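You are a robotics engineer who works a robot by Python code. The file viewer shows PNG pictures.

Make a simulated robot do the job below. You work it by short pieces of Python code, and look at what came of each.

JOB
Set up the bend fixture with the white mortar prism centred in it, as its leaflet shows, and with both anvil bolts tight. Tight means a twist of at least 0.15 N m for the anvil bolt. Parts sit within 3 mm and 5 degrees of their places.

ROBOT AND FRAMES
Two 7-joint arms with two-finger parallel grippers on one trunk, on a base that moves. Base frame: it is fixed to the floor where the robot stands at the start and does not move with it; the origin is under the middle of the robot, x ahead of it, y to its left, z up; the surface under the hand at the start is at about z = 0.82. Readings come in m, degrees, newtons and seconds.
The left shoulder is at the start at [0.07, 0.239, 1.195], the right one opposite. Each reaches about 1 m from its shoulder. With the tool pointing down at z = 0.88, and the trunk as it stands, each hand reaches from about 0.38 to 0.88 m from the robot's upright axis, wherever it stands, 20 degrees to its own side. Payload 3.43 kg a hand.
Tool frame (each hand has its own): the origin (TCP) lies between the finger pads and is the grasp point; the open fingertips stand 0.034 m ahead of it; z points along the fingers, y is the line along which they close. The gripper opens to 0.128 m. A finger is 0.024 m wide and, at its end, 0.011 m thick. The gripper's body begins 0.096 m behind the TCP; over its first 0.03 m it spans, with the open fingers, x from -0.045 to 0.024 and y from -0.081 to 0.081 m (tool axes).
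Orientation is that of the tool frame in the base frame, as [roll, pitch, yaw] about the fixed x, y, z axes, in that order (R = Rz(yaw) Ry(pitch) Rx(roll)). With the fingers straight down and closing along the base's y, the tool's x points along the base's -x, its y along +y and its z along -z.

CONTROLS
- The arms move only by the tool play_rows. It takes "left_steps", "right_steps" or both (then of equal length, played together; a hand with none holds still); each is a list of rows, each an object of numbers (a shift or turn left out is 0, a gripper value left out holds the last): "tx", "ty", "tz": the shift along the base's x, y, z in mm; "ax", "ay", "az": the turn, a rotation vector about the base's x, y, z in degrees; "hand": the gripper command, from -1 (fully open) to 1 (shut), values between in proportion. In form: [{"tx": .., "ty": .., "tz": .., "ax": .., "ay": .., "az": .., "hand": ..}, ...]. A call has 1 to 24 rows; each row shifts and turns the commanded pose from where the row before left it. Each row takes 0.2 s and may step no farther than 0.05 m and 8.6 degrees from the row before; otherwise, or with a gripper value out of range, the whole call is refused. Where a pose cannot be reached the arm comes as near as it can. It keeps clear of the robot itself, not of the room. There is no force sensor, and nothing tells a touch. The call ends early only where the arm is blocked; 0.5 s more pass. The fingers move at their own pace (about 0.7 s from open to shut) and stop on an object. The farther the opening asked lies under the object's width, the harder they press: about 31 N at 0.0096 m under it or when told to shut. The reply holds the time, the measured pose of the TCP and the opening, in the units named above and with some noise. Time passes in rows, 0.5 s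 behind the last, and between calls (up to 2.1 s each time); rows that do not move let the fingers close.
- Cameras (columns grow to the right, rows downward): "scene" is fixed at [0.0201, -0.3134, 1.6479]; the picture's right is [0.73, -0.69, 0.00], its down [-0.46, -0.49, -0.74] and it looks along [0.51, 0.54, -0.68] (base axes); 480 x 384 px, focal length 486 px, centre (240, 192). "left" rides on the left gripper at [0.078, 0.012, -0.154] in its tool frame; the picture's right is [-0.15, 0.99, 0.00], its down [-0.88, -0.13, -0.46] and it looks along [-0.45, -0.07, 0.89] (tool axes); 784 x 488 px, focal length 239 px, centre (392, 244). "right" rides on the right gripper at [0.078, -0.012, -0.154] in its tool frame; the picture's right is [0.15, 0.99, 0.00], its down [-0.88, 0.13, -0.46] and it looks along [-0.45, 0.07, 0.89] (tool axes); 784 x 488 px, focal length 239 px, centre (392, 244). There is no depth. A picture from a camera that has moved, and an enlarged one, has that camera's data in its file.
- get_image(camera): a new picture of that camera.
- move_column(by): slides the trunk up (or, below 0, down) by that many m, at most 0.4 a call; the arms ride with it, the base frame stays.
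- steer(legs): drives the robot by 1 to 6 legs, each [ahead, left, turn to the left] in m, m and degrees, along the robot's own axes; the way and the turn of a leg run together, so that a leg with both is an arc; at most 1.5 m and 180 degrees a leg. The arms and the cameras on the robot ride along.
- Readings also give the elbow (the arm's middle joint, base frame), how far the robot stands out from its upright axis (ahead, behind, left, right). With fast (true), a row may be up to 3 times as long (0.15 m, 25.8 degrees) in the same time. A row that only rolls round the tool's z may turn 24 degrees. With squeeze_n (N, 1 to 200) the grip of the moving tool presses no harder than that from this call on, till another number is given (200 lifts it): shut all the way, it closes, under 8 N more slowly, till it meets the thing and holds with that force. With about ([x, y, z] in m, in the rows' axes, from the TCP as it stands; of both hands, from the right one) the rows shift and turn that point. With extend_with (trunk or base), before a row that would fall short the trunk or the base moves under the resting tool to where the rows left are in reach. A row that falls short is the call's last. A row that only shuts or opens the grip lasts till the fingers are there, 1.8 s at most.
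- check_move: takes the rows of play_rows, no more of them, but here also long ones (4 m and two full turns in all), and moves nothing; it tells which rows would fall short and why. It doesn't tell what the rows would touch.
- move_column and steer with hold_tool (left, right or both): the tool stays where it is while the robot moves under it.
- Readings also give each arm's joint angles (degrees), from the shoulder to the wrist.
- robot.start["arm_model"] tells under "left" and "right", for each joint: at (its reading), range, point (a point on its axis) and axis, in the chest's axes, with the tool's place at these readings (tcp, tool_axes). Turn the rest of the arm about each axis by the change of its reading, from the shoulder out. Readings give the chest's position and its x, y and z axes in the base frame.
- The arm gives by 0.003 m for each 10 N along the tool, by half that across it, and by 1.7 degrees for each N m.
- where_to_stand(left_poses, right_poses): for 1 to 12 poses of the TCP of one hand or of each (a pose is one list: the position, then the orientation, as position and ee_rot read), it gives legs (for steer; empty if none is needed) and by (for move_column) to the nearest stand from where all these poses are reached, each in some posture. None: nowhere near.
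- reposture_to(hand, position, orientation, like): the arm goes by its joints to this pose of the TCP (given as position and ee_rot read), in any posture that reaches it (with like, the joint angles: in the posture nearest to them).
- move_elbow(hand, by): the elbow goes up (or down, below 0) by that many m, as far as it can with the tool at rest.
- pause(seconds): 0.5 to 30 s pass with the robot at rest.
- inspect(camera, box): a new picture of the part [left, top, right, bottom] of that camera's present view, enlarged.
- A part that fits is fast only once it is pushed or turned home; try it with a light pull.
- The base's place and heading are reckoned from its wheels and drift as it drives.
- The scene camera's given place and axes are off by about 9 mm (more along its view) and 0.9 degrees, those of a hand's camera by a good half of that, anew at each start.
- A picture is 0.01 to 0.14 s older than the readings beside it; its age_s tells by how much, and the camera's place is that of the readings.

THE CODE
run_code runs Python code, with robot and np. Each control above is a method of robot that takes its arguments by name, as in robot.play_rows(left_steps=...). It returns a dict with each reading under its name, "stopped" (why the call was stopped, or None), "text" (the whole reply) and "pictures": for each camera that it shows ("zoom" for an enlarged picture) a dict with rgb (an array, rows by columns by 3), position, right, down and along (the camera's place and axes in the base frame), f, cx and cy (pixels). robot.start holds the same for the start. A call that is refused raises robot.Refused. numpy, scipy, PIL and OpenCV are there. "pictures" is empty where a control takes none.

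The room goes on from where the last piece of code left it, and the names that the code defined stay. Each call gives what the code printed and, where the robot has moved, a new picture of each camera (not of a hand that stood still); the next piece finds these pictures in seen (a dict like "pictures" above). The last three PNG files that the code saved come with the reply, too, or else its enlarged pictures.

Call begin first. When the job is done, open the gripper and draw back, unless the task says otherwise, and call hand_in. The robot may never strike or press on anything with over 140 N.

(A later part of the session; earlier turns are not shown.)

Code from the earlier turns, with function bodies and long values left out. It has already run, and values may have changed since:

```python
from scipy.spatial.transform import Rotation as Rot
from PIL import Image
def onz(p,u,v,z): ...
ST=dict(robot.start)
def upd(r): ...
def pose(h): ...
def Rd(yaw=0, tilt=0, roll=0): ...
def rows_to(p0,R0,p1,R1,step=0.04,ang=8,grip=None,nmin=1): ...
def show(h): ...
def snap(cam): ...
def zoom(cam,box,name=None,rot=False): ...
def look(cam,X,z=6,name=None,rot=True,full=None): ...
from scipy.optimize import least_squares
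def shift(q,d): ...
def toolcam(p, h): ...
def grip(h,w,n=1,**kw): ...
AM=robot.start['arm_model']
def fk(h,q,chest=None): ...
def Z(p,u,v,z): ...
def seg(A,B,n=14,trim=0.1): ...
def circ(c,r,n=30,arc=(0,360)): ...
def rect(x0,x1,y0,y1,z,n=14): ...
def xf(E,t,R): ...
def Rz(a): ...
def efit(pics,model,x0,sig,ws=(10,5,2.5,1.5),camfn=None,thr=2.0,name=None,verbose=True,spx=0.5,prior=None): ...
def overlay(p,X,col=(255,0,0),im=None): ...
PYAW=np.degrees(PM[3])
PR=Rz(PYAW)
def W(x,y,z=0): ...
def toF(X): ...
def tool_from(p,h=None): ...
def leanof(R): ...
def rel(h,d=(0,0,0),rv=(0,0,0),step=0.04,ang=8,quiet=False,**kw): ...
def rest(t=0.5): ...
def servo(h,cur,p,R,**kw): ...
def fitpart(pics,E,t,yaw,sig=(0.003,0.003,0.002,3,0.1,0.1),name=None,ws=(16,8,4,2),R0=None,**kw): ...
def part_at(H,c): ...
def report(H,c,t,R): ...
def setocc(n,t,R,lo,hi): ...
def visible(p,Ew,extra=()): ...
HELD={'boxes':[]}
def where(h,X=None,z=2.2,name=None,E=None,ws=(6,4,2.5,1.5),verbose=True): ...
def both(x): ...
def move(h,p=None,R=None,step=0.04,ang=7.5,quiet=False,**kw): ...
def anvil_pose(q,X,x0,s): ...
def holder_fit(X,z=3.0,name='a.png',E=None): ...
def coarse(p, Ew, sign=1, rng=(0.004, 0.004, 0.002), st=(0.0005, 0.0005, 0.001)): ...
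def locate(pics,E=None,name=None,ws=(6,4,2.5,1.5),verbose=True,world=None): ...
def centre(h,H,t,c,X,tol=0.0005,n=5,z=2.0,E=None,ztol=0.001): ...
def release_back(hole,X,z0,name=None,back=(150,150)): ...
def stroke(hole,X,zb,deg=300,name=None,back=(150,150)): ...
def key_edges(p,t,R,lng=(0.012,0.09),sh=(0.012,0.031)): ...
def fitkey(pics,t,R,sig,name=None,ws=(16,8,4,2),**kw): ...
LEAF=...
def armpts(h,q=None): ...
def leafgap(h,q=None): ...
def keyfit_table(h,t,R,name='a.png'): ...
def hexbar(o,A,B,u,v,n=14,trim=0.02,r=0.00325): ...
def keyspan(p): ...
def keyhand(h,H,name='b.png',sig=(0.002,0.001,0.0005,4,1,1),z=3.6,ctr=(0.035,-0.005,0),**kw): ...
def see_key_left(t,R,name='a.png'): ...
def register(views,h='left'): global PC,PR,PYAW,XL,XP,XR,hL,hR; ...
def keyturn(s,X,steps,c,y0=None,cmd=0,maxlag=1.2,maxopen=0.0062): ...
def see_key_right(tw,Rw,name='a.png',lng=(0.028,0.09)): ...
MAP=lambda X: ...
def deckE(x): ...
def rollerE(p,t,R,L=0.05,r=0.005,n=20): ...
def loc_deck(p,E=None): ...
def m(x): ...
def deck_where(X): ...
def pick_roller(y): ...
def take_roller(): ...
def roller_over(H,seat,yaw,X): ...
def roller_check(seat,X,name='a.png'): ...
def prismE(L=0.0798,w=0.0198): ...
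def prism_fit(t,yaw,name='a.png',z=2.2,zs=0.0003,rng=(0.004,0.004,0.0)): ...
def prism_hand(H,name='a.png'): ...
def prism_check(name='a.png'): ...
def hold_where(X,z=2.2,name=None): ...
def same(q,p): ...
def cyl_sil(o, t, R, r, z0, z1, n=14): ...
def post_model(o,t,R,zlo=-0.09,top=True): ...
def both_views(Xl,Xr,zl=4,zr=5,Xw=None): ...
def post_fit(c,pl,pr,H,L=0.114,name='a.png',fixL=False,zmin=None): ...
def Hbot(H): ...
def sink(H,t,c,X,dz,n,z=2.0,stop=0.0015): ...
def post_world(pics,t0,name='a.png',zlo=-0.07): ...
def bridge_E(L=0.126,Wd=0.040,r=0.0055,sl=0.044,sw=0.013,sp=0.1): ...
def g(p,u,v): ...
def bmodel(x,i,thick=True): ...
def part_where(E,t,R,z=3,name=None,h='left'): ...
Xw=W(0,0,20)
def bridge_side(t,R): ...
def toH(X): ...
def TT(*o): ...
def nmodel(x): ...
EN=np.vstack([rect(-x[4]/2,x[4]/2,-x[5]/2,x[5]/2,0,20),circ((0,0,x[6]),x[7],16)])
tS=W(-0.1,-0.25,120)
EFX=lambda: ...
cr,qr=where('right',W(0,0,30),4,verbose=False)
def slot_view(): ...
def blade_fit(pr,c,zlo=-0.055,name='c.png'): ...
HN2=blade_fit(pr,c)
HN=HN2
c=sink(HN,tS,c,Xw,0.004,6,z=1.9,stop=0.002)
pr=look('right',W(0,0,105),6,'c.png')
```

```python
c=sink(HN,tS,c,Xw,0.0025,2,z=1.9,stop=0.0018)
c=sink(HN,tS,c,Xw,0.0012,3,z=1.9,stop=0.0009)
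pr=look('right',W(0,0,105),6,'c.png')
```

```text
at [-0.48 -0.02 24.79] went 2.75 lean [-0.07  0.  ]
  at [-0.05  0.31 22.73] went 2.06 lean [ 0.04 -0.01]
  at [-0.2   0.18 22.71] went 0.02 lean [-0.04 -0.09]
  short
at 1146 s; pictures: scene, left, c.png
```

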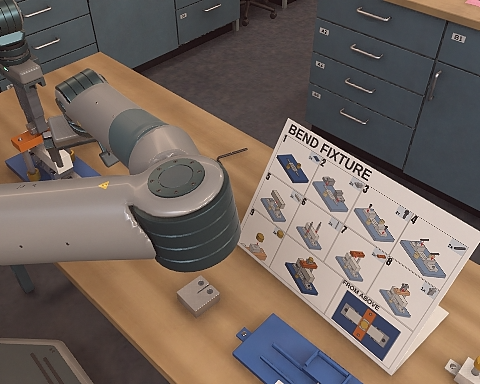

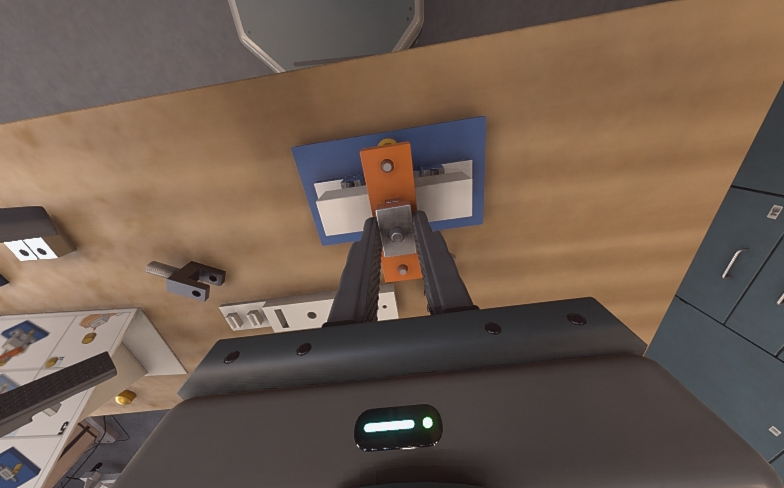

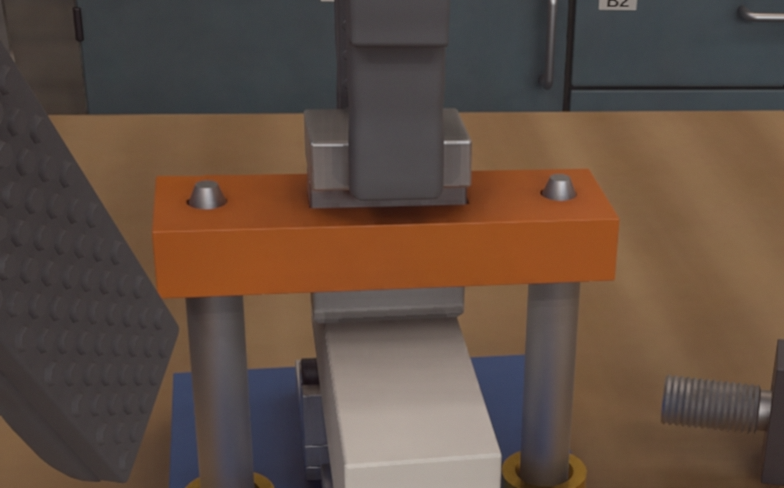

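```python
print(grip('left',0.034,2)); print(grip('left',0.046,2))
rel('left',[0,0,0.024],step=0.008,quiet=True); rel('left',[0,0,0.02],step=0.02); rest()
HELD['boxes']=[]
setocc('nose',tS+[0,0,0.0227],PR,(-0.023,-0.015,-0.06),(0.023,0.015,0.0))
c,q=where('left',Xw,1.9); pl=same(q,look('left',W(0,0,143),5))
tNs,RNs=fitpart([pl],EN,tS+[0,0,0.0227],PYAW,sig=(0.001,0.001,0.001,1,0.3,0.3),name='a.png',ws=(6,3,1.5)); print(toF(tNs),PYAW)
pr=look('right',W(0,0,105),6,'c.png')
```

```text
0.0337
0.0456
left [0.3164 0.7042 1.0454] [179.9, -0.1, -175.4] open 0.0456 J [98.8, 40.2, -86.5, 131.7, -79.0, 92.4, -84.2] t 1149.5
  efit n 171 good 143 of 171
  cam shift [ 0.57 -0.19  0.72] [-0.01  0.02 -0.01] sd [0.37 0.41 0.24]
  efit n 94 good 76 of 96
  part [0.3159 0.7052 0.9817] ypr [ 5.21  0.35 -0.11] sd [0.12 0.03 0.31] [0.13 0.22 0.19]
[ -0.3287   0.106  142.1299] 4.454824352653186
at 1150 s; pictures: scene, left, a.png, c.png
```

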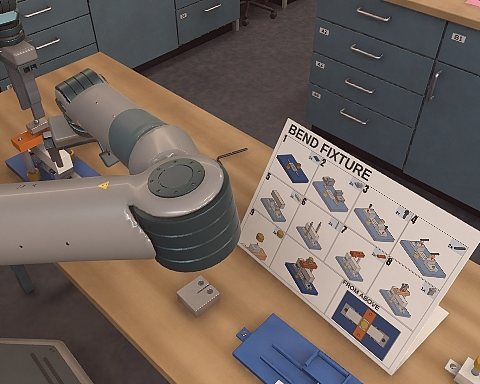

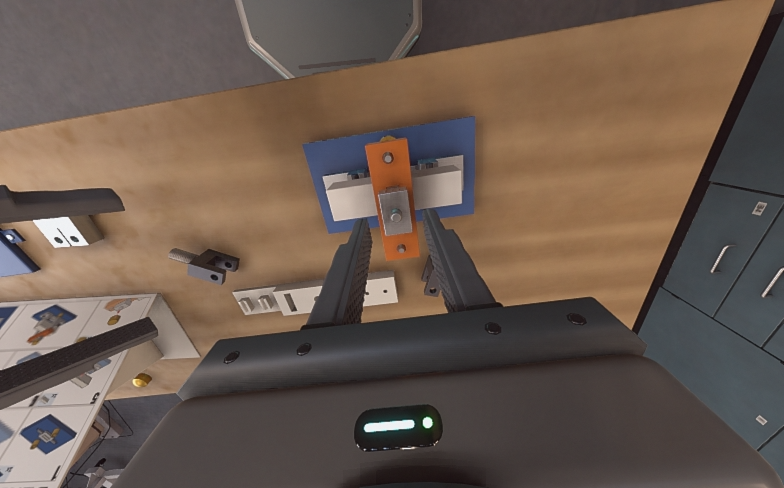

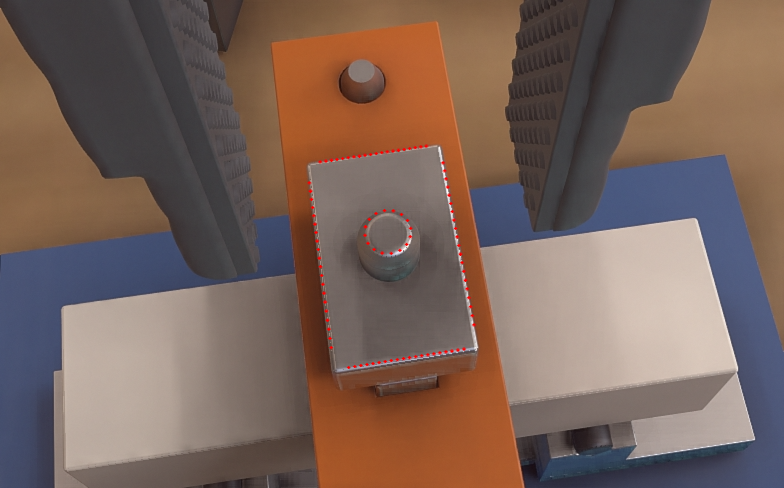

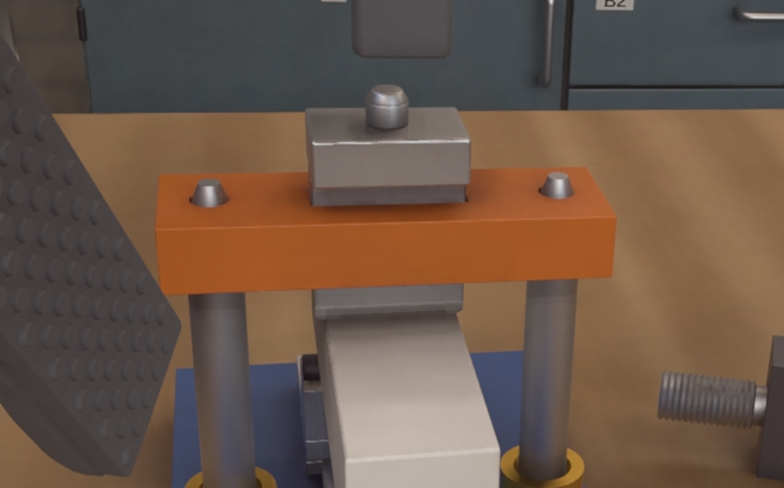

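```python
print(LEAF.shape,LEAF.min(0),LEAF.max(0))
print(ST['chest position'],ST['robot x, y, heading'],ST['trunk travel left (down, up)'],ST['stands out'])
CAP=np.array([0.753,0.052,0.82])
def fk2(h,q,base,dz):
    m=AM[h]; R=np.eye(3); t=np.zeros(3); pts=[]
    for a,p,q0,qi in zip(m['axis'],m['point'],m['at'],q):
        a=np.array(a)/np.linalg.norm(a); p=np.array(p); pts.append(R@p+t)
        Ri=Rot.from_rotvec(a*np.radians(qi-q0)).as_matrix(); t=t+R@(p-Ri@p); R=R@Ri
    C=Rz(base[2]).as_matrix(); c=np.array([base[0],base[1],1.195+dz])+C@np.array([0.004,0.003,0])
    return C@(R@np.array(m['tcp'])+t)+c, Rot.from_matrix(C@R@np.array(m['tool_axes']).T), np.array(pts)@C.T+c
def gap2(pts):
    P=np.vstack([pts[i]+(pts[i+1]-pts[i])*s for i in range(6) for s in np.linspace(0,1,10)])
    return np.min(np.linalg.norm(P[:,None]-LEAF[None],axis=2))
def ik2(h,p,R,base,dz,q0,ez=None):
    rg=np.array(AM[h]['range']); mid=rg.mean(1); hw=(rg[:,1]-rg[:,0])/2
    def f(q):
        a,b,pts=fk2(h,q,base,dz); return np.r_[(a-p)*1000,(b*R.inv()).as_rotvec(degrees=True)*3,((q-mid)/hw)**5*0.5,0 if ez is None else (pts[3][2]-ez)*30]
    s=least_squares(f,np.clip(q0,rg[:,0]+1,rg[:,1]-1),bounds=(rg[:,0],rg[:,1]),max_nfev=100)
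    return s.x,np.linalg.norm(s.fun[:6]),fk2(h,s.x,base,dz)[2]
q0=np.array([92,10,-95,70,-86,85,70.])
for base in[(0,0.33,-45),(0,0.2,-45),(0,0.1,-45),(0,0.25,-60),(0,0.35,-60),(0,0.15,-30),(0,0.0,-30)]:
    for dz in(0.1,0.25):
        qq,e,pts=ik2('left',CAP+[0,0,0.038],Rd(180),base,dz,q0,ez=1.195+dz)
        print(base,dz,'err',round(e,1),np.round(qq),'elbow',np.round(pts[3],2),'gap',round(gap2(pts),3))
```

```text
(336, 3) [ 0.487 -0.175  0.82 ] [0.658 0.228 1.086]
[-0.1156, 0.5443, 1.2069] [-0.1219, 0.5389, 0.7] [-0.688, 0.252] [0.534, 0.299, 0.561, 0.635]
(0, 0.33, -45) 0.1 err 0.0 [  93.   26. -140.   60.  -58.   51.   67.] elbow [0.62 0.29 1.29] gap 0.093
(0, 0.33, -45) 0.25 err 0.4 [  74.   16. -147.   33.  -39.   47.   50.] elbow [0.57 0.24 1.31] gap 0.087
(0, 0.2, -45) 0.1 err 0.0 [  93.   46. -131.   80.  -79.   53.   74.] elbow [0.65 0.3  1.29] gap 0.097
(0, 0.2, -45) 0.25 err 0.1 [  81.   32. -147.   61.  -57.   34.   60.] elbow [0.63 0.21 1.36] gap 0.097
(0, 0.1, -45) 0.1 err 0.0 [  94.   59. -130.   89.  -87.   53.   73.] elbow [0.64 0.3  1.29] gap 0.096
(0, 0.1, -45) 0.25 err 0.1 [  83.   44. -147.   72.  -68.   30.   63.] elbow [0.64 0.2  1.38] gap 0.099
(0, 0.25, -60) 0.1 err 0.0 [  95.   64. -131.   86.  -85.   53.   80.] elbow [0.67 0.31 1.29] gap 0.099
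(0, 0.25, -60) 0.25 err 0.1 [  82.   48. -147.   69.  -62.   30.   67.] elbow [0.66 0.21 1.38] gap 0.1
(0, 0.35, -60) 0.1 err 0.0 [  94.   50. -133.   74.  -73.   52.   77.] elbow [0.66 0.31 1.29] gap 0.099
(0, 0.35, -60) 0.25 err 0.1 [  79.   36. -147.   53.  -47.   37.   60.] elbow [0.62 0.23 1.35] gap 0.097
(0, 0.15, -30) 0.1 err 0.0 [  93.   28. -133.   71.  -70.   52.   65.] elbow [0.61 0.28 1.29] gap 0.091
(0, 0.15, -30) 0.25 err 0.2 [  79.   16. -147.   49.  -49.   40.   49.] elbow [0.58 0.21 1.34] gap 0.091
(0, 0.0, -30) 0.1 err 0.0 [  93.   47. -130.   83.  -82.   53.   62.] elbow [0.6  0.28 1.29] gap 0.089
(0, 0.0, -30) 0.25 err 0.1 [  82.   33. -147.   65.  -61.   33.   49.] elbow [0.6  0.18 1.37] gap 0.096
at 1150 s; pictures: none, as the robot has not moved
```

```python
move('left',[0.33,0.705,1.17],Rd(PYAW),quiet=True)
move('left',[0.40,0.70,1.17],Rd(PYAW))
move('right',[0.36,0.36,1.15],Rd(40,10),quiet=True)
move('right',[0.30,0.20,1.17],Rd(0,-35)); rest()
print(ST['right_elbow'],ST['left_elbow'])
```

```text
left [0.3998 0.7001 1.1704] [-179.7, 0.2, -175.8] open 0.0456 J [110.6, 35.7, -84.2, 109.6, -68.3, 100.4, -99.9] t 1153.6
right [0.2967 0.2017 1.1679] [180.0, -35.0, -179.9] open 0.1281 J [129.9, 54.5, -118.3, 106.5, -40.7, 112.3, -128.0] t 1158.0
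[0.1761, -0.0238, 1.3581] [0.2849, 1.0107, 1.33]
at 1159 s; pictures: scene, right, left
```

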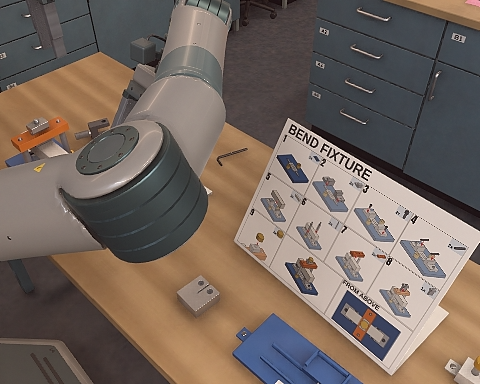

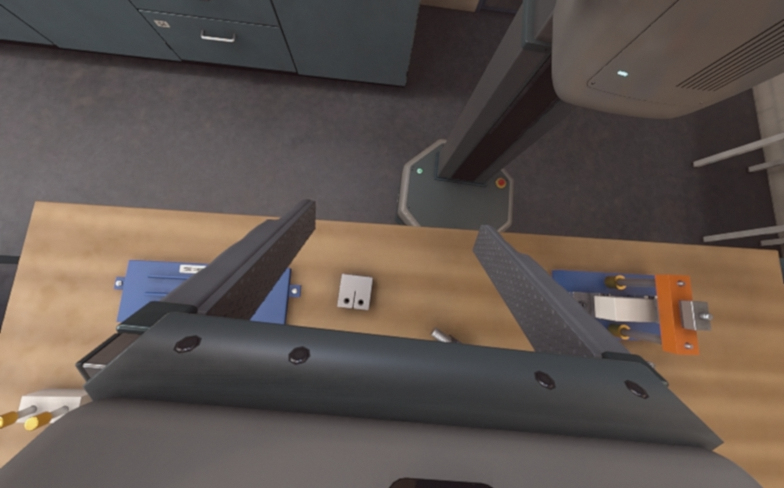

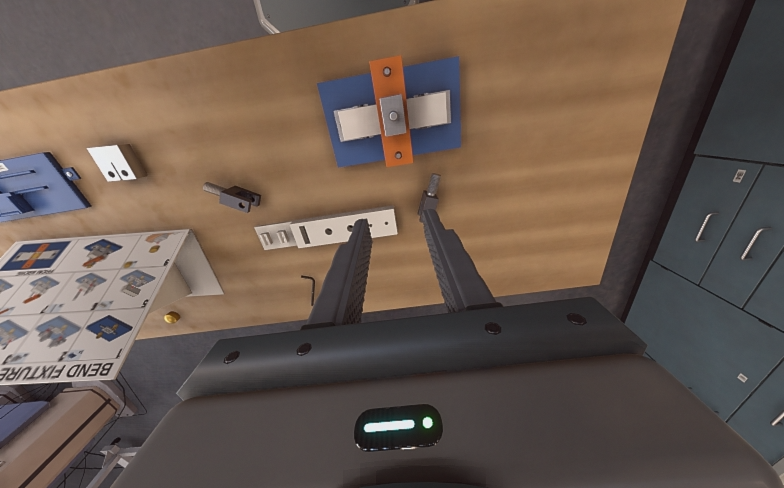

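```python
f=snap('right')
for nm,(u,v,z) in dict(cab_corner=(407,84,0.05),cab2=(297,74,0.05),cab3=(50,45,0.05),tableL=(36,202,0.82),tableR=(778,250,0.82),baseL=(400,210,0.2),baseL2=(404,165,0.2),baseR=(512,182,0.2),baseB=(440,141,0.2),col=(440,177,0.2),col2=(485,183,0.2),chair1=(695,163,0),chair2=(705,238,0),pins=(35,423,0.92)).items():
    try: print(nm,np.round(onz(f,(u,v),z),3))
    except TypeError: print(nm,np.round(onz(f,u,v,z),3))
print(ST['stands out'])
```

```text
cab_corner [-0.835  0.24   0.05 ]
cab2 [-0.772 -0.396  0.05 ]
cab3 [-0.683 -1.684  0.05 ]
tableL [ 0.258 -0.479  0.82 ]
tableR [0.13 1.17 0.82]
baseL [-0.015  0.279  0.2  ]
baseL2 [-0.249  0.271  0.2  ]
baseR [-0.249  0.837  0.2  ]
baseB [-0.409  0.44   0.2  ]
col [-0.215  0.459  0.2  ]
col2 [-0.221  0.694  0.2  ]
chair1 [-0.684  2.202  0.   ]
chair2 [-0.181  2.241  0.   ]
pins [ 0.579 -0.253  0.92 ]
[0.616, 0.299, 0.532, 0.656]
at 1159 s; pictures: none, as the robot has not moved
```

```python
move('right',[0.33,0.30,1.15],Rd(10,0))
r=robot.move_column(by=0.10); upd(r); print(ST['right_elbow'],ST['left_elbow'],pose('left')[0],pose('right')[0])
def leg_to(x,y,hd):
    b=ST['robot x, y, heading']; d=Rz(-b[2]).apply([x-b[0],y-b[1],0]); return [round(float(d[0]),4),round(float(d[1]),4),round(hd-b[2],2)]
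r=robot.steer(legs=[leg_to(-0.03,0.27,0.7)]); upd(r); print(r['stopped'],ST['robot x, y, heading'],ST['right_elbow'],ST['left_elbow'],pose('left')[0],pose('right')[0])
r=robot.steer(legs=[[0,0,-25]]); upd(r); print(r['stopped'],ST['robot x, y, heading'],ST['right_elbow'],ST['left_elbow'],pose('left')[0],pose('right')[0]); rest()
```

```text
right [0.3312 0.2992 1.1525] [179.8, 0.3, -169.9] open 0.1281 J [132.8, 51.3, -109.6, 124.8, -60.7, 87.7, -120.9] t 1160.4
[0.1787, -0.0094, 1.4832] [0.2832, 1.0139, 1.429] [0.4006 0.7007 1.2693] [0.3307 0.2995 1.2509]
None [-0.0275, 0.2842, 1.1] [0.2728, -0.2651, 1.4808] [0.3778, 0.753, 1.429] [0.4935 0.4415 1.2697] [0.4273 0.04   1.2516]
None [-0.0244, 0.2784, -24.4] [0.0118, -0.3425, 1.4857] [0.5406, 0.5368, 1.4299] [0.5114 0.2053 1.2707] [ 0.2805 -0.1299  1.2523]
at 1167 s; pictures: scene, right, left
```

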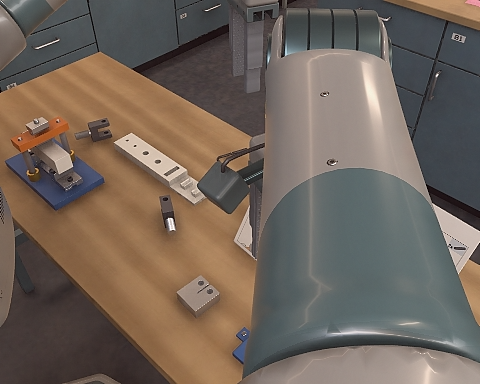

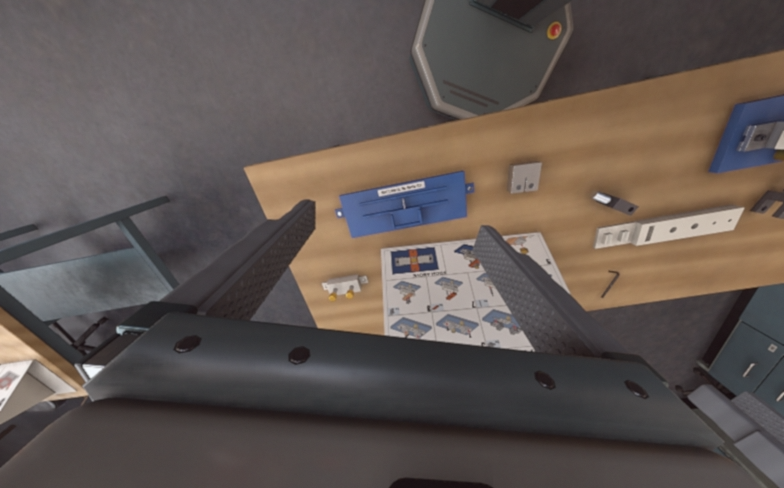

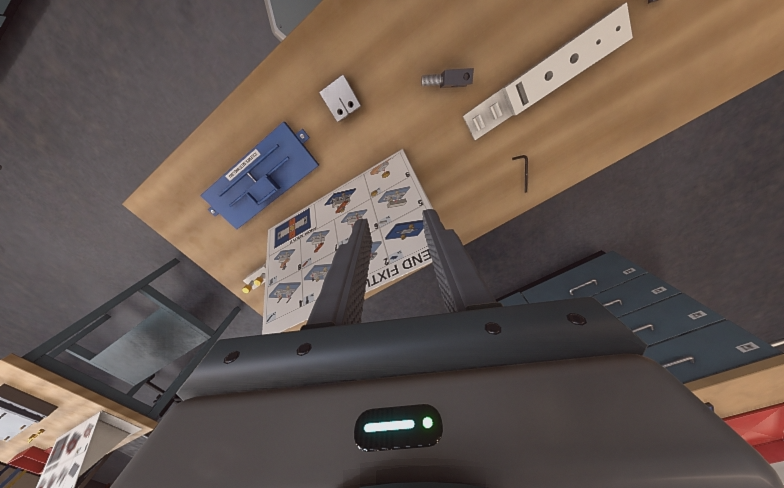

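```python
r=robot.steer(legs=[[0,0,-25]]); upd(r); print(r['stopped'],ST['robot x, y, heading'],ST['right_elbow'],ST['left_elbow'],pose('left')[0],pose('right')[0]); rest(); show('left')
p0,R0=pose('left')
pa=np.array([0.74,0.20,1.22]); 
rows=rows_to(p0,R0,pa,Rd(-20),0.05,8)
print(robot.check_move(left_steps=rows)['text'])
```

```text
None [-0.0217, 0.2862, -49.3] [-0.2552, -0.2964, 1.4847] [0.5913, 0.271, 1.4308] [ 0.429  -0.0156  1.2716] [ 0.0774 -0.2201  1.2525]
left [ 0.4282 -0.0163  1.2695] [-179.7, 0.2, 134.1] open 0.0456 J [111.2, 35.5, -83.7, 108.8, -67.6, 101.2, -100.1] t 1169.4
every row is in reach
at 1169 s; pictures: scene, right, left
```

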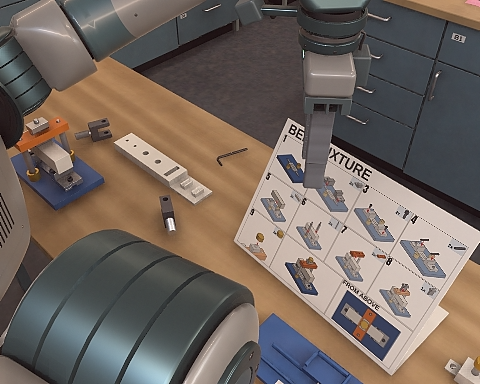

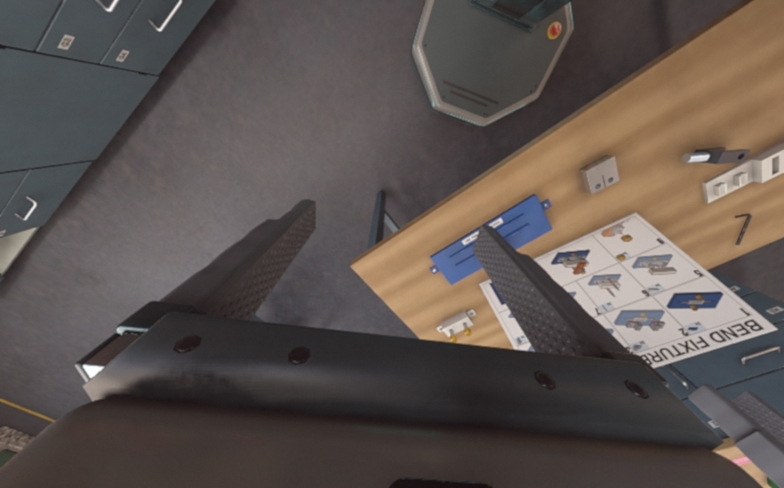

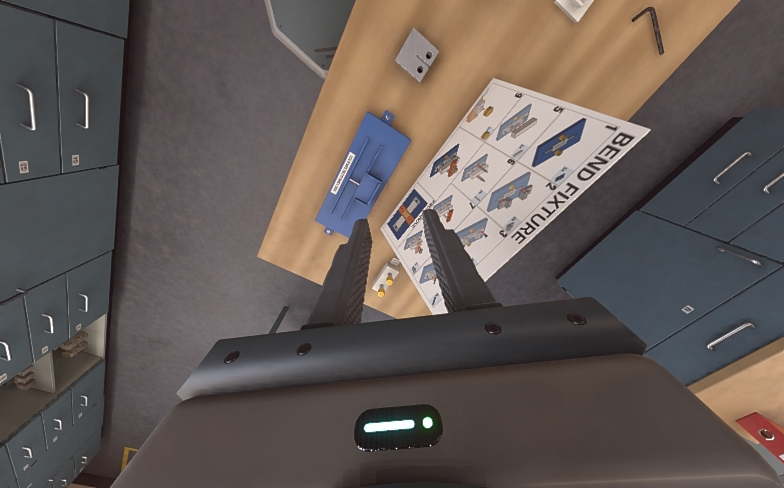

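```python
move('left',[0.60,0.03,1.25],Rd(20),quiet=True)
move('left',[0.77,0.052,1.22],Rd(90)); rest(); print(ST['left_elbow'],leafgap('left'))
fa=snap('left'); Image.fromarray(np.asarray(fa['rgb'])).save('a.png'); ca=look('left',CAP+[0,0,0.01],6,'b.png',full=fa)
move('left',[0.77,0.052,1.20],Rd(178)); rest(); print(ST['left_elbow'],leafgap('left'))
fb=snap('left'); cb=look('left',CAP+[0,0,0.01],6,'c.png',full=fb)
```

```text
left [0.7697 0.0527 1.2194] [-179.8, 0.2, -90.2] open 0.0456 J [110.5, 47.5, -100.1, 67.5, -79.5, 99.7, -21.3] t 1175.0
[0.6149, 0.3527, 1.3934] 0.178
left [0.7702 0.0513 1.1989] [179.9, 0.0, -1.8] open 0.0456 J [110.5, 47.7, -103.9, 68.4, -77.8, 96.1, 67.1] t 1178.4
[0.6176, 0.3575, 1.3949] 0.162
at 1179 s; pictures: scene, left, a.png, b.png, c.png
```

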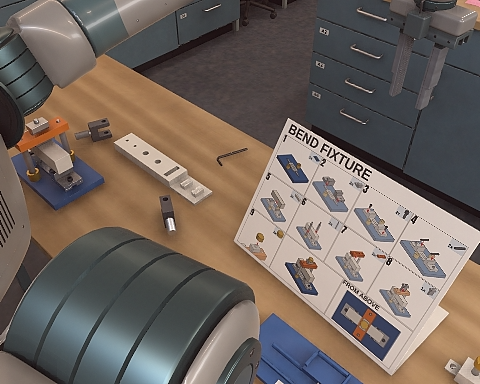

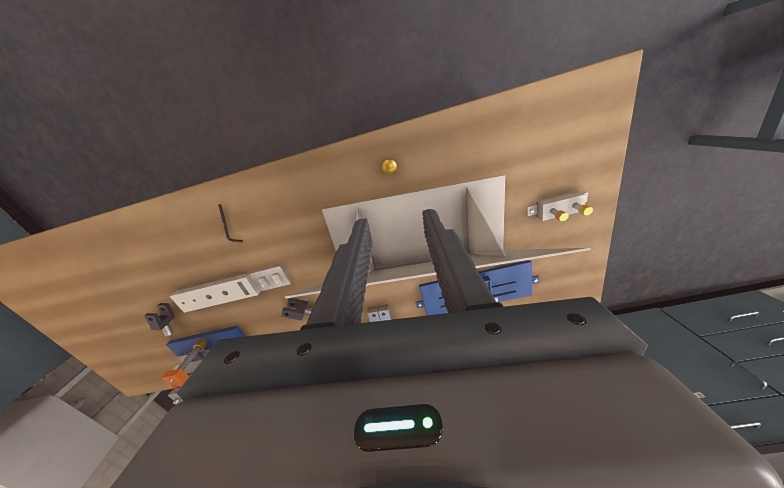

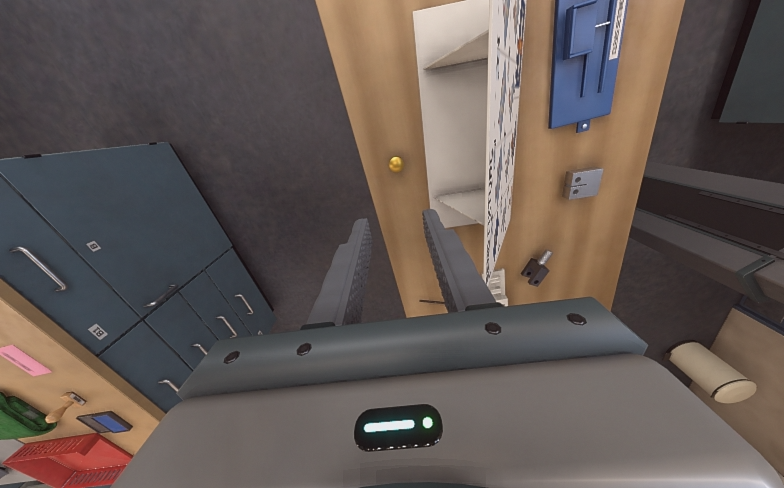

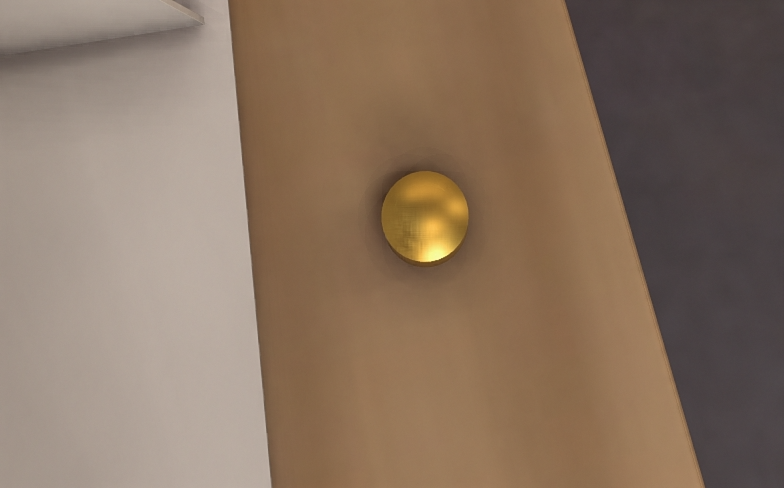

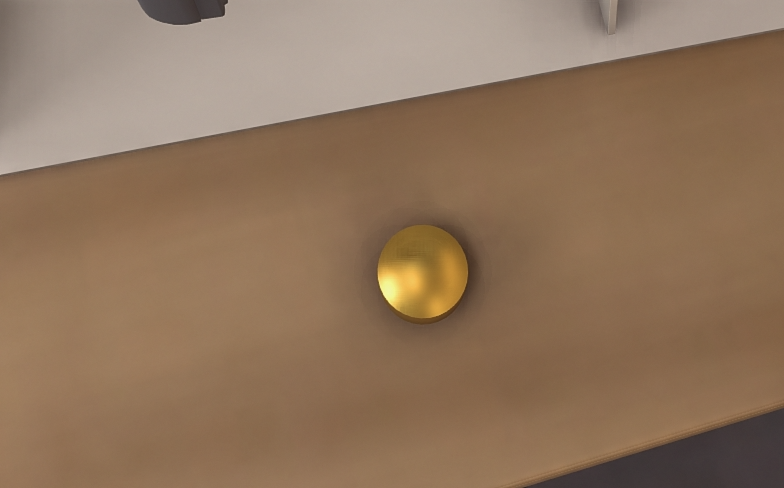

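```python
capT=TT((ca,425,216),(cb,423,271)); print('cap rim centre',capT)
print(Z(ca,425,216,0.834),Z(cb,423,271,0.834))
def oz(f,u,v,z):
    try: return np.array(onz(f,(u,v),z))
    except TypeError: return np.array(onz(f,u,v,z))
for z in(1.07,1.086,1.10): print(z,oz(fb,286,297,z),oz(fb,590,248,z),oz(fa,484,283,z),oz(fa,491,0,z))
print('base rear',oz(fb,323,210,0.821),oz(fb,505,177,0.821))
print(LEAF[LEAF[:,2]>1.08][[0,-1]])
```

```text
cap rim centre [0.7658 0.0601 0.834 ]
[0.7666 0.059  0.834 ] [0.765  0.0612 0.834 ]
1.07 [0.648  0.2413 1.07  ] [ 0.6506 -0.1955  1.07  ] [0.6543 0.2202 1.07  ] [ 0.6547 -0.1135  1.07  ]
1.086 [0.6595 0.2301 1.086 ] [ 0.662 -0.182  1.086] [0.6599 0.2072 1.086 ] [ 0.6603 -0.109   1.086 ]
1.1 [0.6696 0.2204 1.1   ] [ 0.6719 -0.1703  1.1   ] [0.6649 0.1959 1.1   ] [ 0.6653 -0.1052  1.1   ]
base rear [0.6969 0.2316 0.821 ] [ 0.6962 -0.1848  0.821 ]
[[ 0.658  0.223  1.086]
 [ 0.645 -0.175  1.086]]
at 1179 s; pictures: none, as the robot has not moved
```

```python
LEAF=LEAF+np.array([0.008,0.003,0])
CAP=np.array([0.7658,0.0601,0.834])
p0,R0=pose('right'); pt=np.array([0.40,-0.33,1.27]); Rt=Rd(10,55)
print(robot.check_move(right_steps=rows_to(p0,R0,pt,Rt,0.05,8))['text'])
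move('left',[0.775,0.060,1.03],Rd(180),step=0.03); rest(); print(ST['left_elbow'],leafgap('left'))
```

```text
right hand would fall short: row 9, 10 (row 9: joint 7 at its end (1 is at the shoulder); short by 0.01 m and 2.0 degrees; another posture of the arm reaches the last pose; with extend_with the robot looks for a place from which the rows are in reach)
left [0.7764 0.0614 1.0294] [179.8, -0.2, -0.1] open 0.0456 J [98.1, 50.8, -107.8, 73.3, -82.0, 80.0, 70.4] t 1180.6
[0.629, 0.364, 1.3209] 0.112
at 1181 s; pictures: scene, left
```

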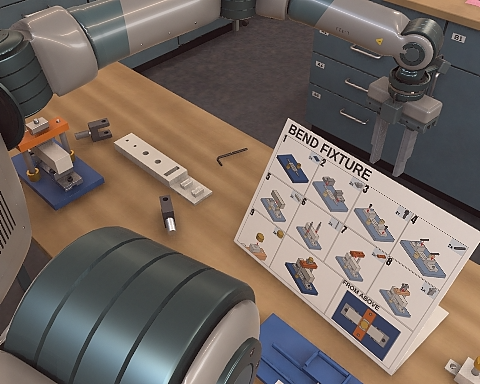

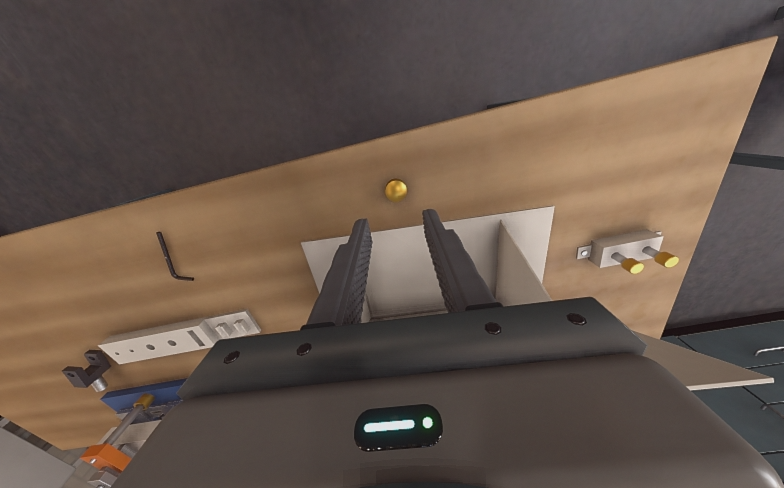

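```python
r=robot.move_elbow(hand='left',by=0.08); upd(r); rest(); show('left'); print(ST['left_elbow'],leafgap('left'))
ps=zoom('scene',[270,0,470,160])
t,R,P=fk('left',ST['left_joint angles'])
X=[]
for z in (0.10,0.13,0.18,0.236):
    for rr in (0.05,): X.append(circ(t+[0,0,z],rr,40)[:,:3])
d=(P[3]-P[5]); L=np.linalg.norm(d); d/=L; v=P[5]-ps['position']; n=np.cross(d,v); n/=np.linalg.norm(n)
for s in np.linspace(0,L,25):
    X.append(np.array([P[5]+d*s+n*k for k in(-0.05,0,0.05)]))
im=overlay(ps,np.vstack(X)); Image.fromarray(im).save('a.png')
```

```text
left [0.7763 0.0609 1.0291] [179.8, -0.3, -0.1] open 0.0456 J [114.1, 42.9, -142.0, 73.3, -60.7, 63.4, 64.7] t 1183.3
[0.6109, 0.3317, 1.4018] 0.113
at 1183 s; pictures: scene, a.png
```

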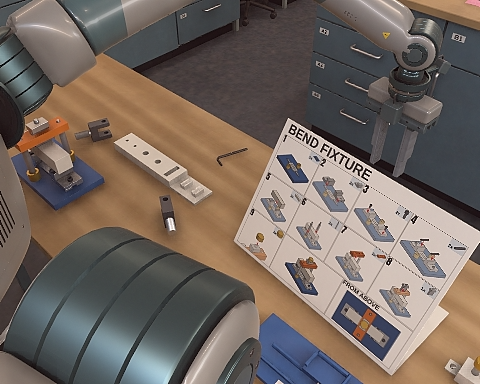

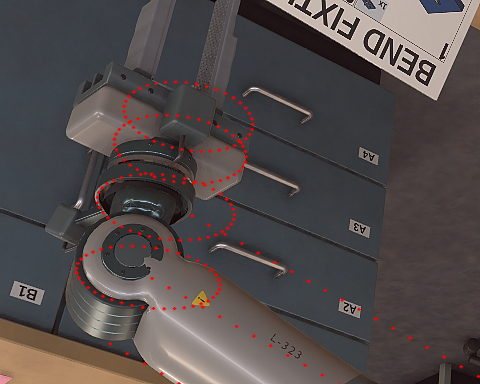

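```python
for z in(0.97,0.92):
    move('left',[0.768,0.060,z],Rd(180),step=0.02); rest(); print(ST['left_elbow'],leafgap('left'))
c1=look('left',CAP,6,'a.png')
```

```text
left [0.7687 0.0602 0.9706] [-179.9, 0.1, 0.0] open 0.0456 J [103.8, 45.7, -130.8, 73.2, -70.3, 64.2, 68.7] t 1184.3
[0.6245, 0.3387, 1.3457] 0.105
left [0.7657 0.0597 0.9217] [-179.9, 0.1, 0.0] open 0.0456 J [94.4, 46.5, -122.2, 71.0, -76.7, 63.8, 69.8] t 1185.9
[0.6281, 0.3373, 1.3037] 0.102
at 1186 s; pictures: scene, left, a.png
```

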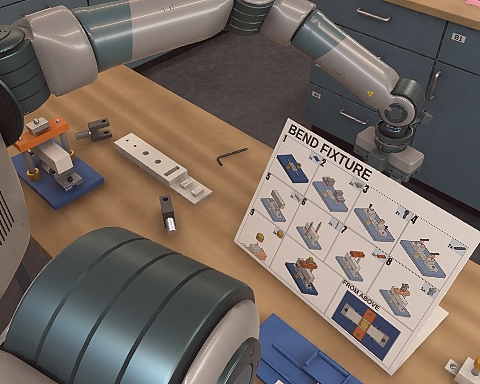

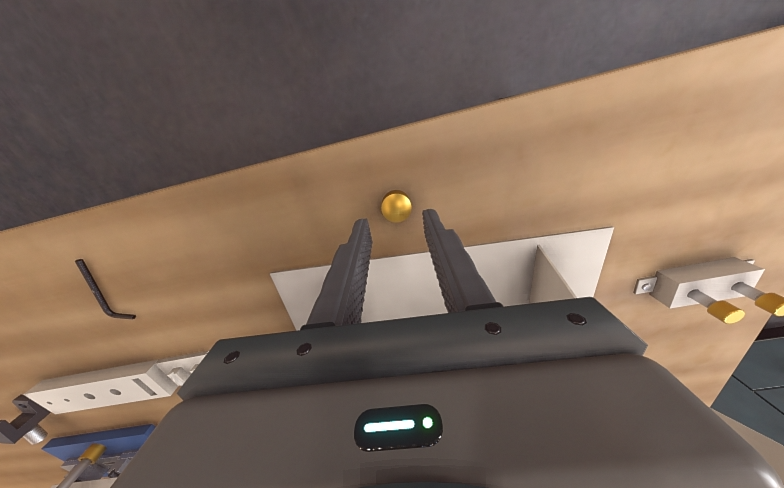

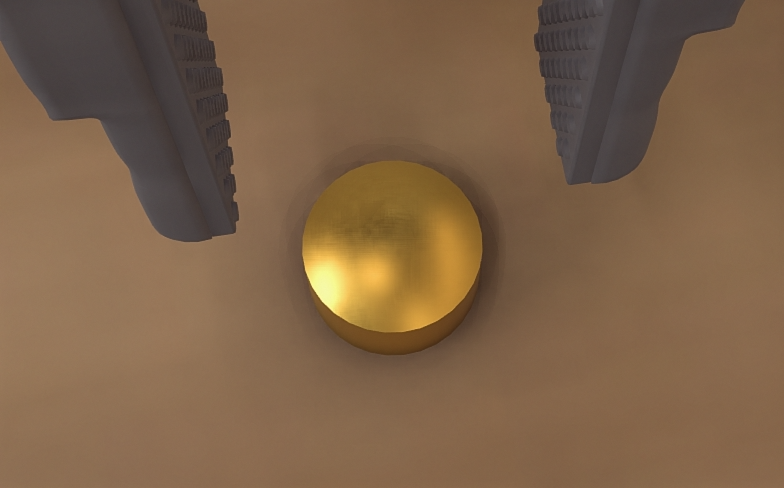

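```python
move('left',[0.775,0.13,0.92],Rd(180),step=0.02); rest(); print(leafgap('left')); c2=look('left',CAP,6)
move('left',[0.81,0.03,0.92],Rd(180),step=0.02); rest(); print(leafgap('left')); c3=look('left',CAP,6)
move('left',[0.766,0.06,0.90],Rd(180),step=0.02); rest(); print(leafgap('left'),ST['left_elbow']); c4=look('left',CAP,6)
def cap_E(o,t,r,h,R=None):
    R=Rz(0) if R is None else R
    a=cyl_sil(o,t,R,r,0,1)[1]
    return np.vstack([circ((0,0,0),r,48),circ((0,0,-h),r,20,(a-60,a+60))])
pics=[c1,c2,c3,c4]
def cm(x): return [xf(cap_E(p['position'],CAP,x[3],x[4]),x[:3]+x[5+3*i:8+3*i],Rz(0)) for i,p in enumerate(pics)]
x,sd=efit(pics,cm,np.r_[CAP,0.016,0.014,np.zeros(12)],np.r_[.003,.003,.003,.002,.003,[0.0007]*12],ws=(20,10,5,2),name='a.png'); print(np.round(x,4),np.round(sd,4))
im=Image.open('a.png'); W_,H_=im.size; a=np.asarray(im); Image.fromarray(np.vstack([np.hstack([a[:488],a[488:976]]),np.hstack([a[976:1464],a[1464:]])])).resize((1176,732)).save('a.png')
```

```text
left [0.7756 0.1291 0.919 ] [180.0, 0.0, 0.0] open 0.0456 J [95.8, 54.9, -123.3, 77.3, -79.6, 63.0, 68.1] t 1187.6
0.11
left [0.8094 0.0313 0.9213] [-179.9, 0.0, 0.6] open 0.0456 J [89.9, 40.2, -117.9, 54.0, -72.8, 67.4, 60.2] t 1189.8
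0.14
left [0.7669 0.0598 0.9004] [179.9, -0.1, 0.0] open 0.0456 J [93.0, 46.1, -123.0, 70.4, -76.7, 61.5, 69.6] t 1191.5
0.103 [0.6256, 0.3336, 1.2892]
  efit n 260 good 255 of 272
[ 0.7646  0.0616  0.8339  0.0159  0.0149  0.001  -0.0014 -0.0006  0.0006  0.0007 -0.0004 -0.0006  0.0003  0.0002 -0.0011  0.0004  0.0007] [0.0007 0.0003 0.0017 0.0001 0.0001 0.0004 0.0004 0.0004 0.0004 0.0005 0.0004 0.0004 0.0004 0.0004 0.0004 0.0004 0.0004]
at 1192 s; pictures: scene, left, a.png
```

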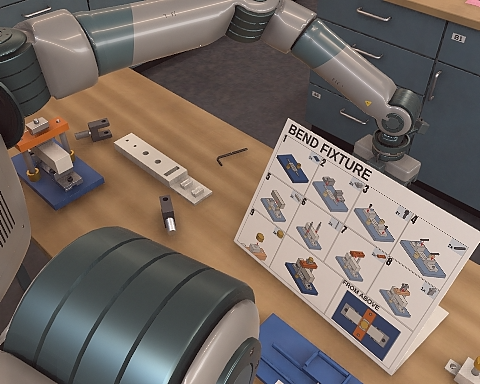

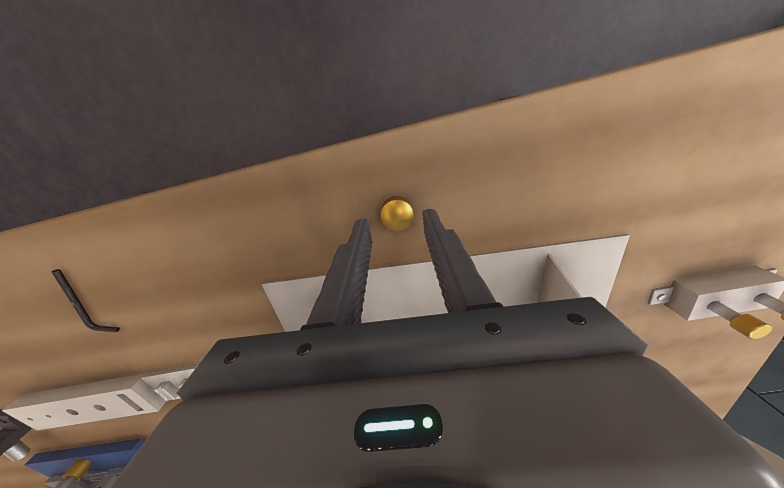

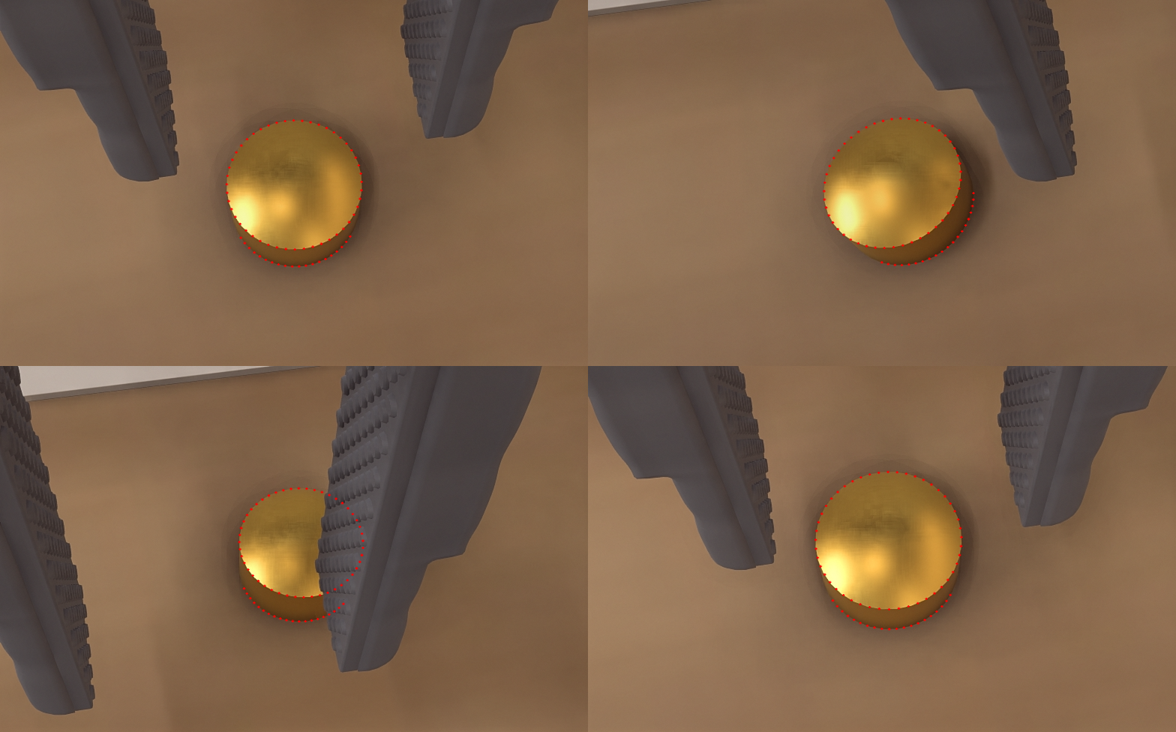

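```python
CAP=np.array([0.7646,0.0616,0.8340])
def cap_where(name=None):
    f=snap('left'); p=look('left',CAP,6,full=f)
    x=locate([p],world=xf(cap_E(p['position'],CAP,0.016,0.015),CAP,Rz(0)),ws=(16,8,4,2),name=name); q=shift(p,x); return tool_from(q,'left'),q
grip('left',0.050,2); rest()
tgt=CAP+[0,0,0.0228]; Rg=Rd(180)
c,q=cap_where(); print((c[0]-tgt)*1000, (pose('left')[0]-tgt)*1000)
servo('left',c,tgt+[0,0,0.02],Rg,step=0.01); rest(); print(leafgap('left'),ST['left_elbow'])
c,q=cap_where(); print((c[0]-tgt)*1000, (pose('left')[0]-tgt)*1000)
servo('left',c,tgt+[0,0,0.004],Rg,step=0.006); rest(); print(leafgap('left'),ST['left_elbow'])
c,q=cap_where('a.png'); print((c[0]-tgt)*1000, (pose('left')[0]-tgt)*1000,leanof(c[1]))
```

```text
efit n 68 good 67 of 68
  cam shift [ 1.46 -0.38  0.7 ] [-0.01 -0.02  0.  ] sd [0.26 0.27 0.24]
[ 2.702   1.1094 43.066 ] [ 0.7 -0.4 41.6]
left [0.7645 0.057  0.8767] [-180.0, 0.0, 0.0] open 0.0495 J [90.5, 45.0, -122.8, 68.7, -76.7, 60.0, 69.4] t 1194.5
0.095 [0.6255, 0.3244, 1.2769]
  efit n 68 good 67 of 68
  cam shift [1.14 0.01 0.59] [ 0.   -0.01 -0.  ] sd [0.23 0.25 0.21]
[-0.0154 -1.3944 21.1017] [ 0.1 -4.5 19.6]
left [0.7629 0.0583 0.8594] [-180.0, 0.0, 0.0] open 0.0495 J [88.5, 44.4, -122.5, 67.2, -76.7, 58.7, 68.7] t 1196.2
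0.085 [0.6241, 0.3251, 1.2636]
  efit n 68 good 65 of 68
  cam shift [ 0.86 -0.05  0.6 ] [-0.   -0.01 -0.  ] sd [0.21 0.23 0.19]
[ 0.2986 -0.178   3.163 ] [-1.8 -3.3  2.5] [-0.11 -0.1 ]
at 1197 s; pictures: scene, left, a.png
```

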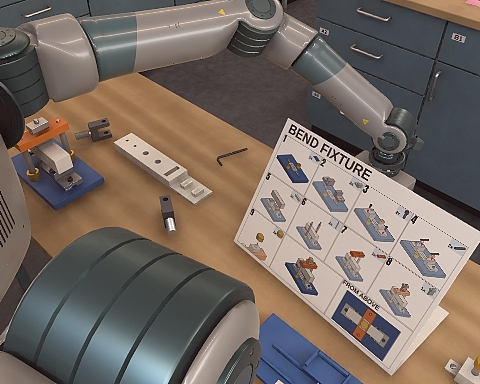

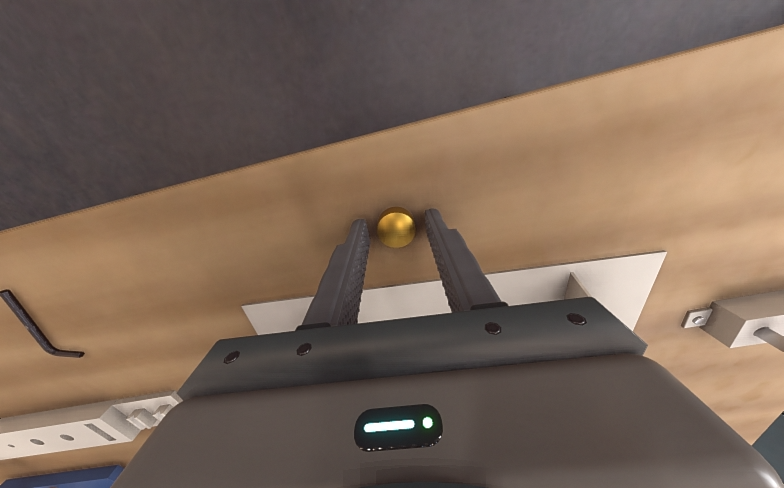

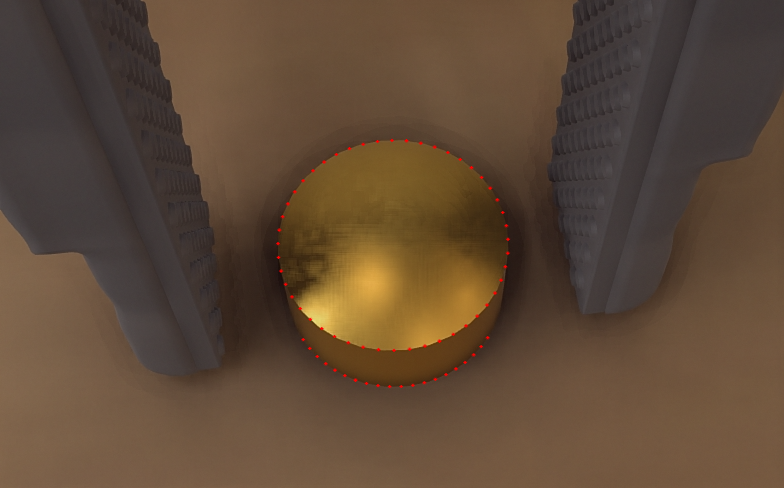

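```python
servo('left',c,tgt+[0,0,0.0003],Rg,step=0.003,quiet=True); rest()
c,q=cap_where(); print((c[0]-tgt)*1000,leafgap('left'))
print(grip('left',0.038,2)); print(grip('left',0.0,3,squeeze_n=10)); print(grip('left',0.0,2,squeeze_n=200))
c,q=cap_where(); print((c[0]-tgt)*1000)
Hc0=(c[1].inv().apply(CAP-c[0]),c[1].inv()*Rz(180)); print(np.round(Hc0[0]*1000,2))
rel('left',[0.002,0,0.012],step=0.004,quiet=True); rel('left',[0.008,0,0.05],step=0.015); rest(); print(leafgap('left'),ST['left_elbow'])
def cap_inhand(H,name='a.png'):
    f=snap('left'); c=tool_from(f); p=look('left',c[0]+c[1].apply(H[0]),6,full=f); qt=toolcam(p,'left')
    E=cap_E(qt['position'],H[0],0.016,0.015,H[1])
    return fitpart([qt],E,H[0],0,sig=(0.001,0.001,0.001,0.01,1.0,0.3),R0=H[1],name=name,ws=(10,5,2))
Hc=cap_inhand(Hc0)
```

```text
efit n 68 good 65 of 68
  cam shift [ 0.4  -0.99  0.84] [-0.01  0.    0.01] sd [0.2  0.23 0.18]
[-0.4189  0.3343 -0.1416] 0.081
0.0376
0.0318
0.0313
  efit n 68 good 63 of 68
  cam shift [ 0.97 -0.49  0.78] [-0. -0.  0.] sd [0.2  0.23 0.19]
[-0.147  -0.0265  0.4717]
[ 0.02  0.1  23.27]
left [0.7742 0.0592 0.9188] [-179.8, -0.2, -0.5] open 0.0313 J [93.9, 46.2, -121.6, 69.2, -76.7, 64.3, 68.1] t 1202.8
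0.11 [0.6261, 0.3326, 1.2964]
  efit n 68 good 63 of 68
  part [-0.0001  0.0001  0.0235] ypr [ 179.56    0.28 -179.59] sd [0.07 0.03 0.16] [0.01 0.21 0.14]
at 1203 s; pictures: scene, left, a.png
```

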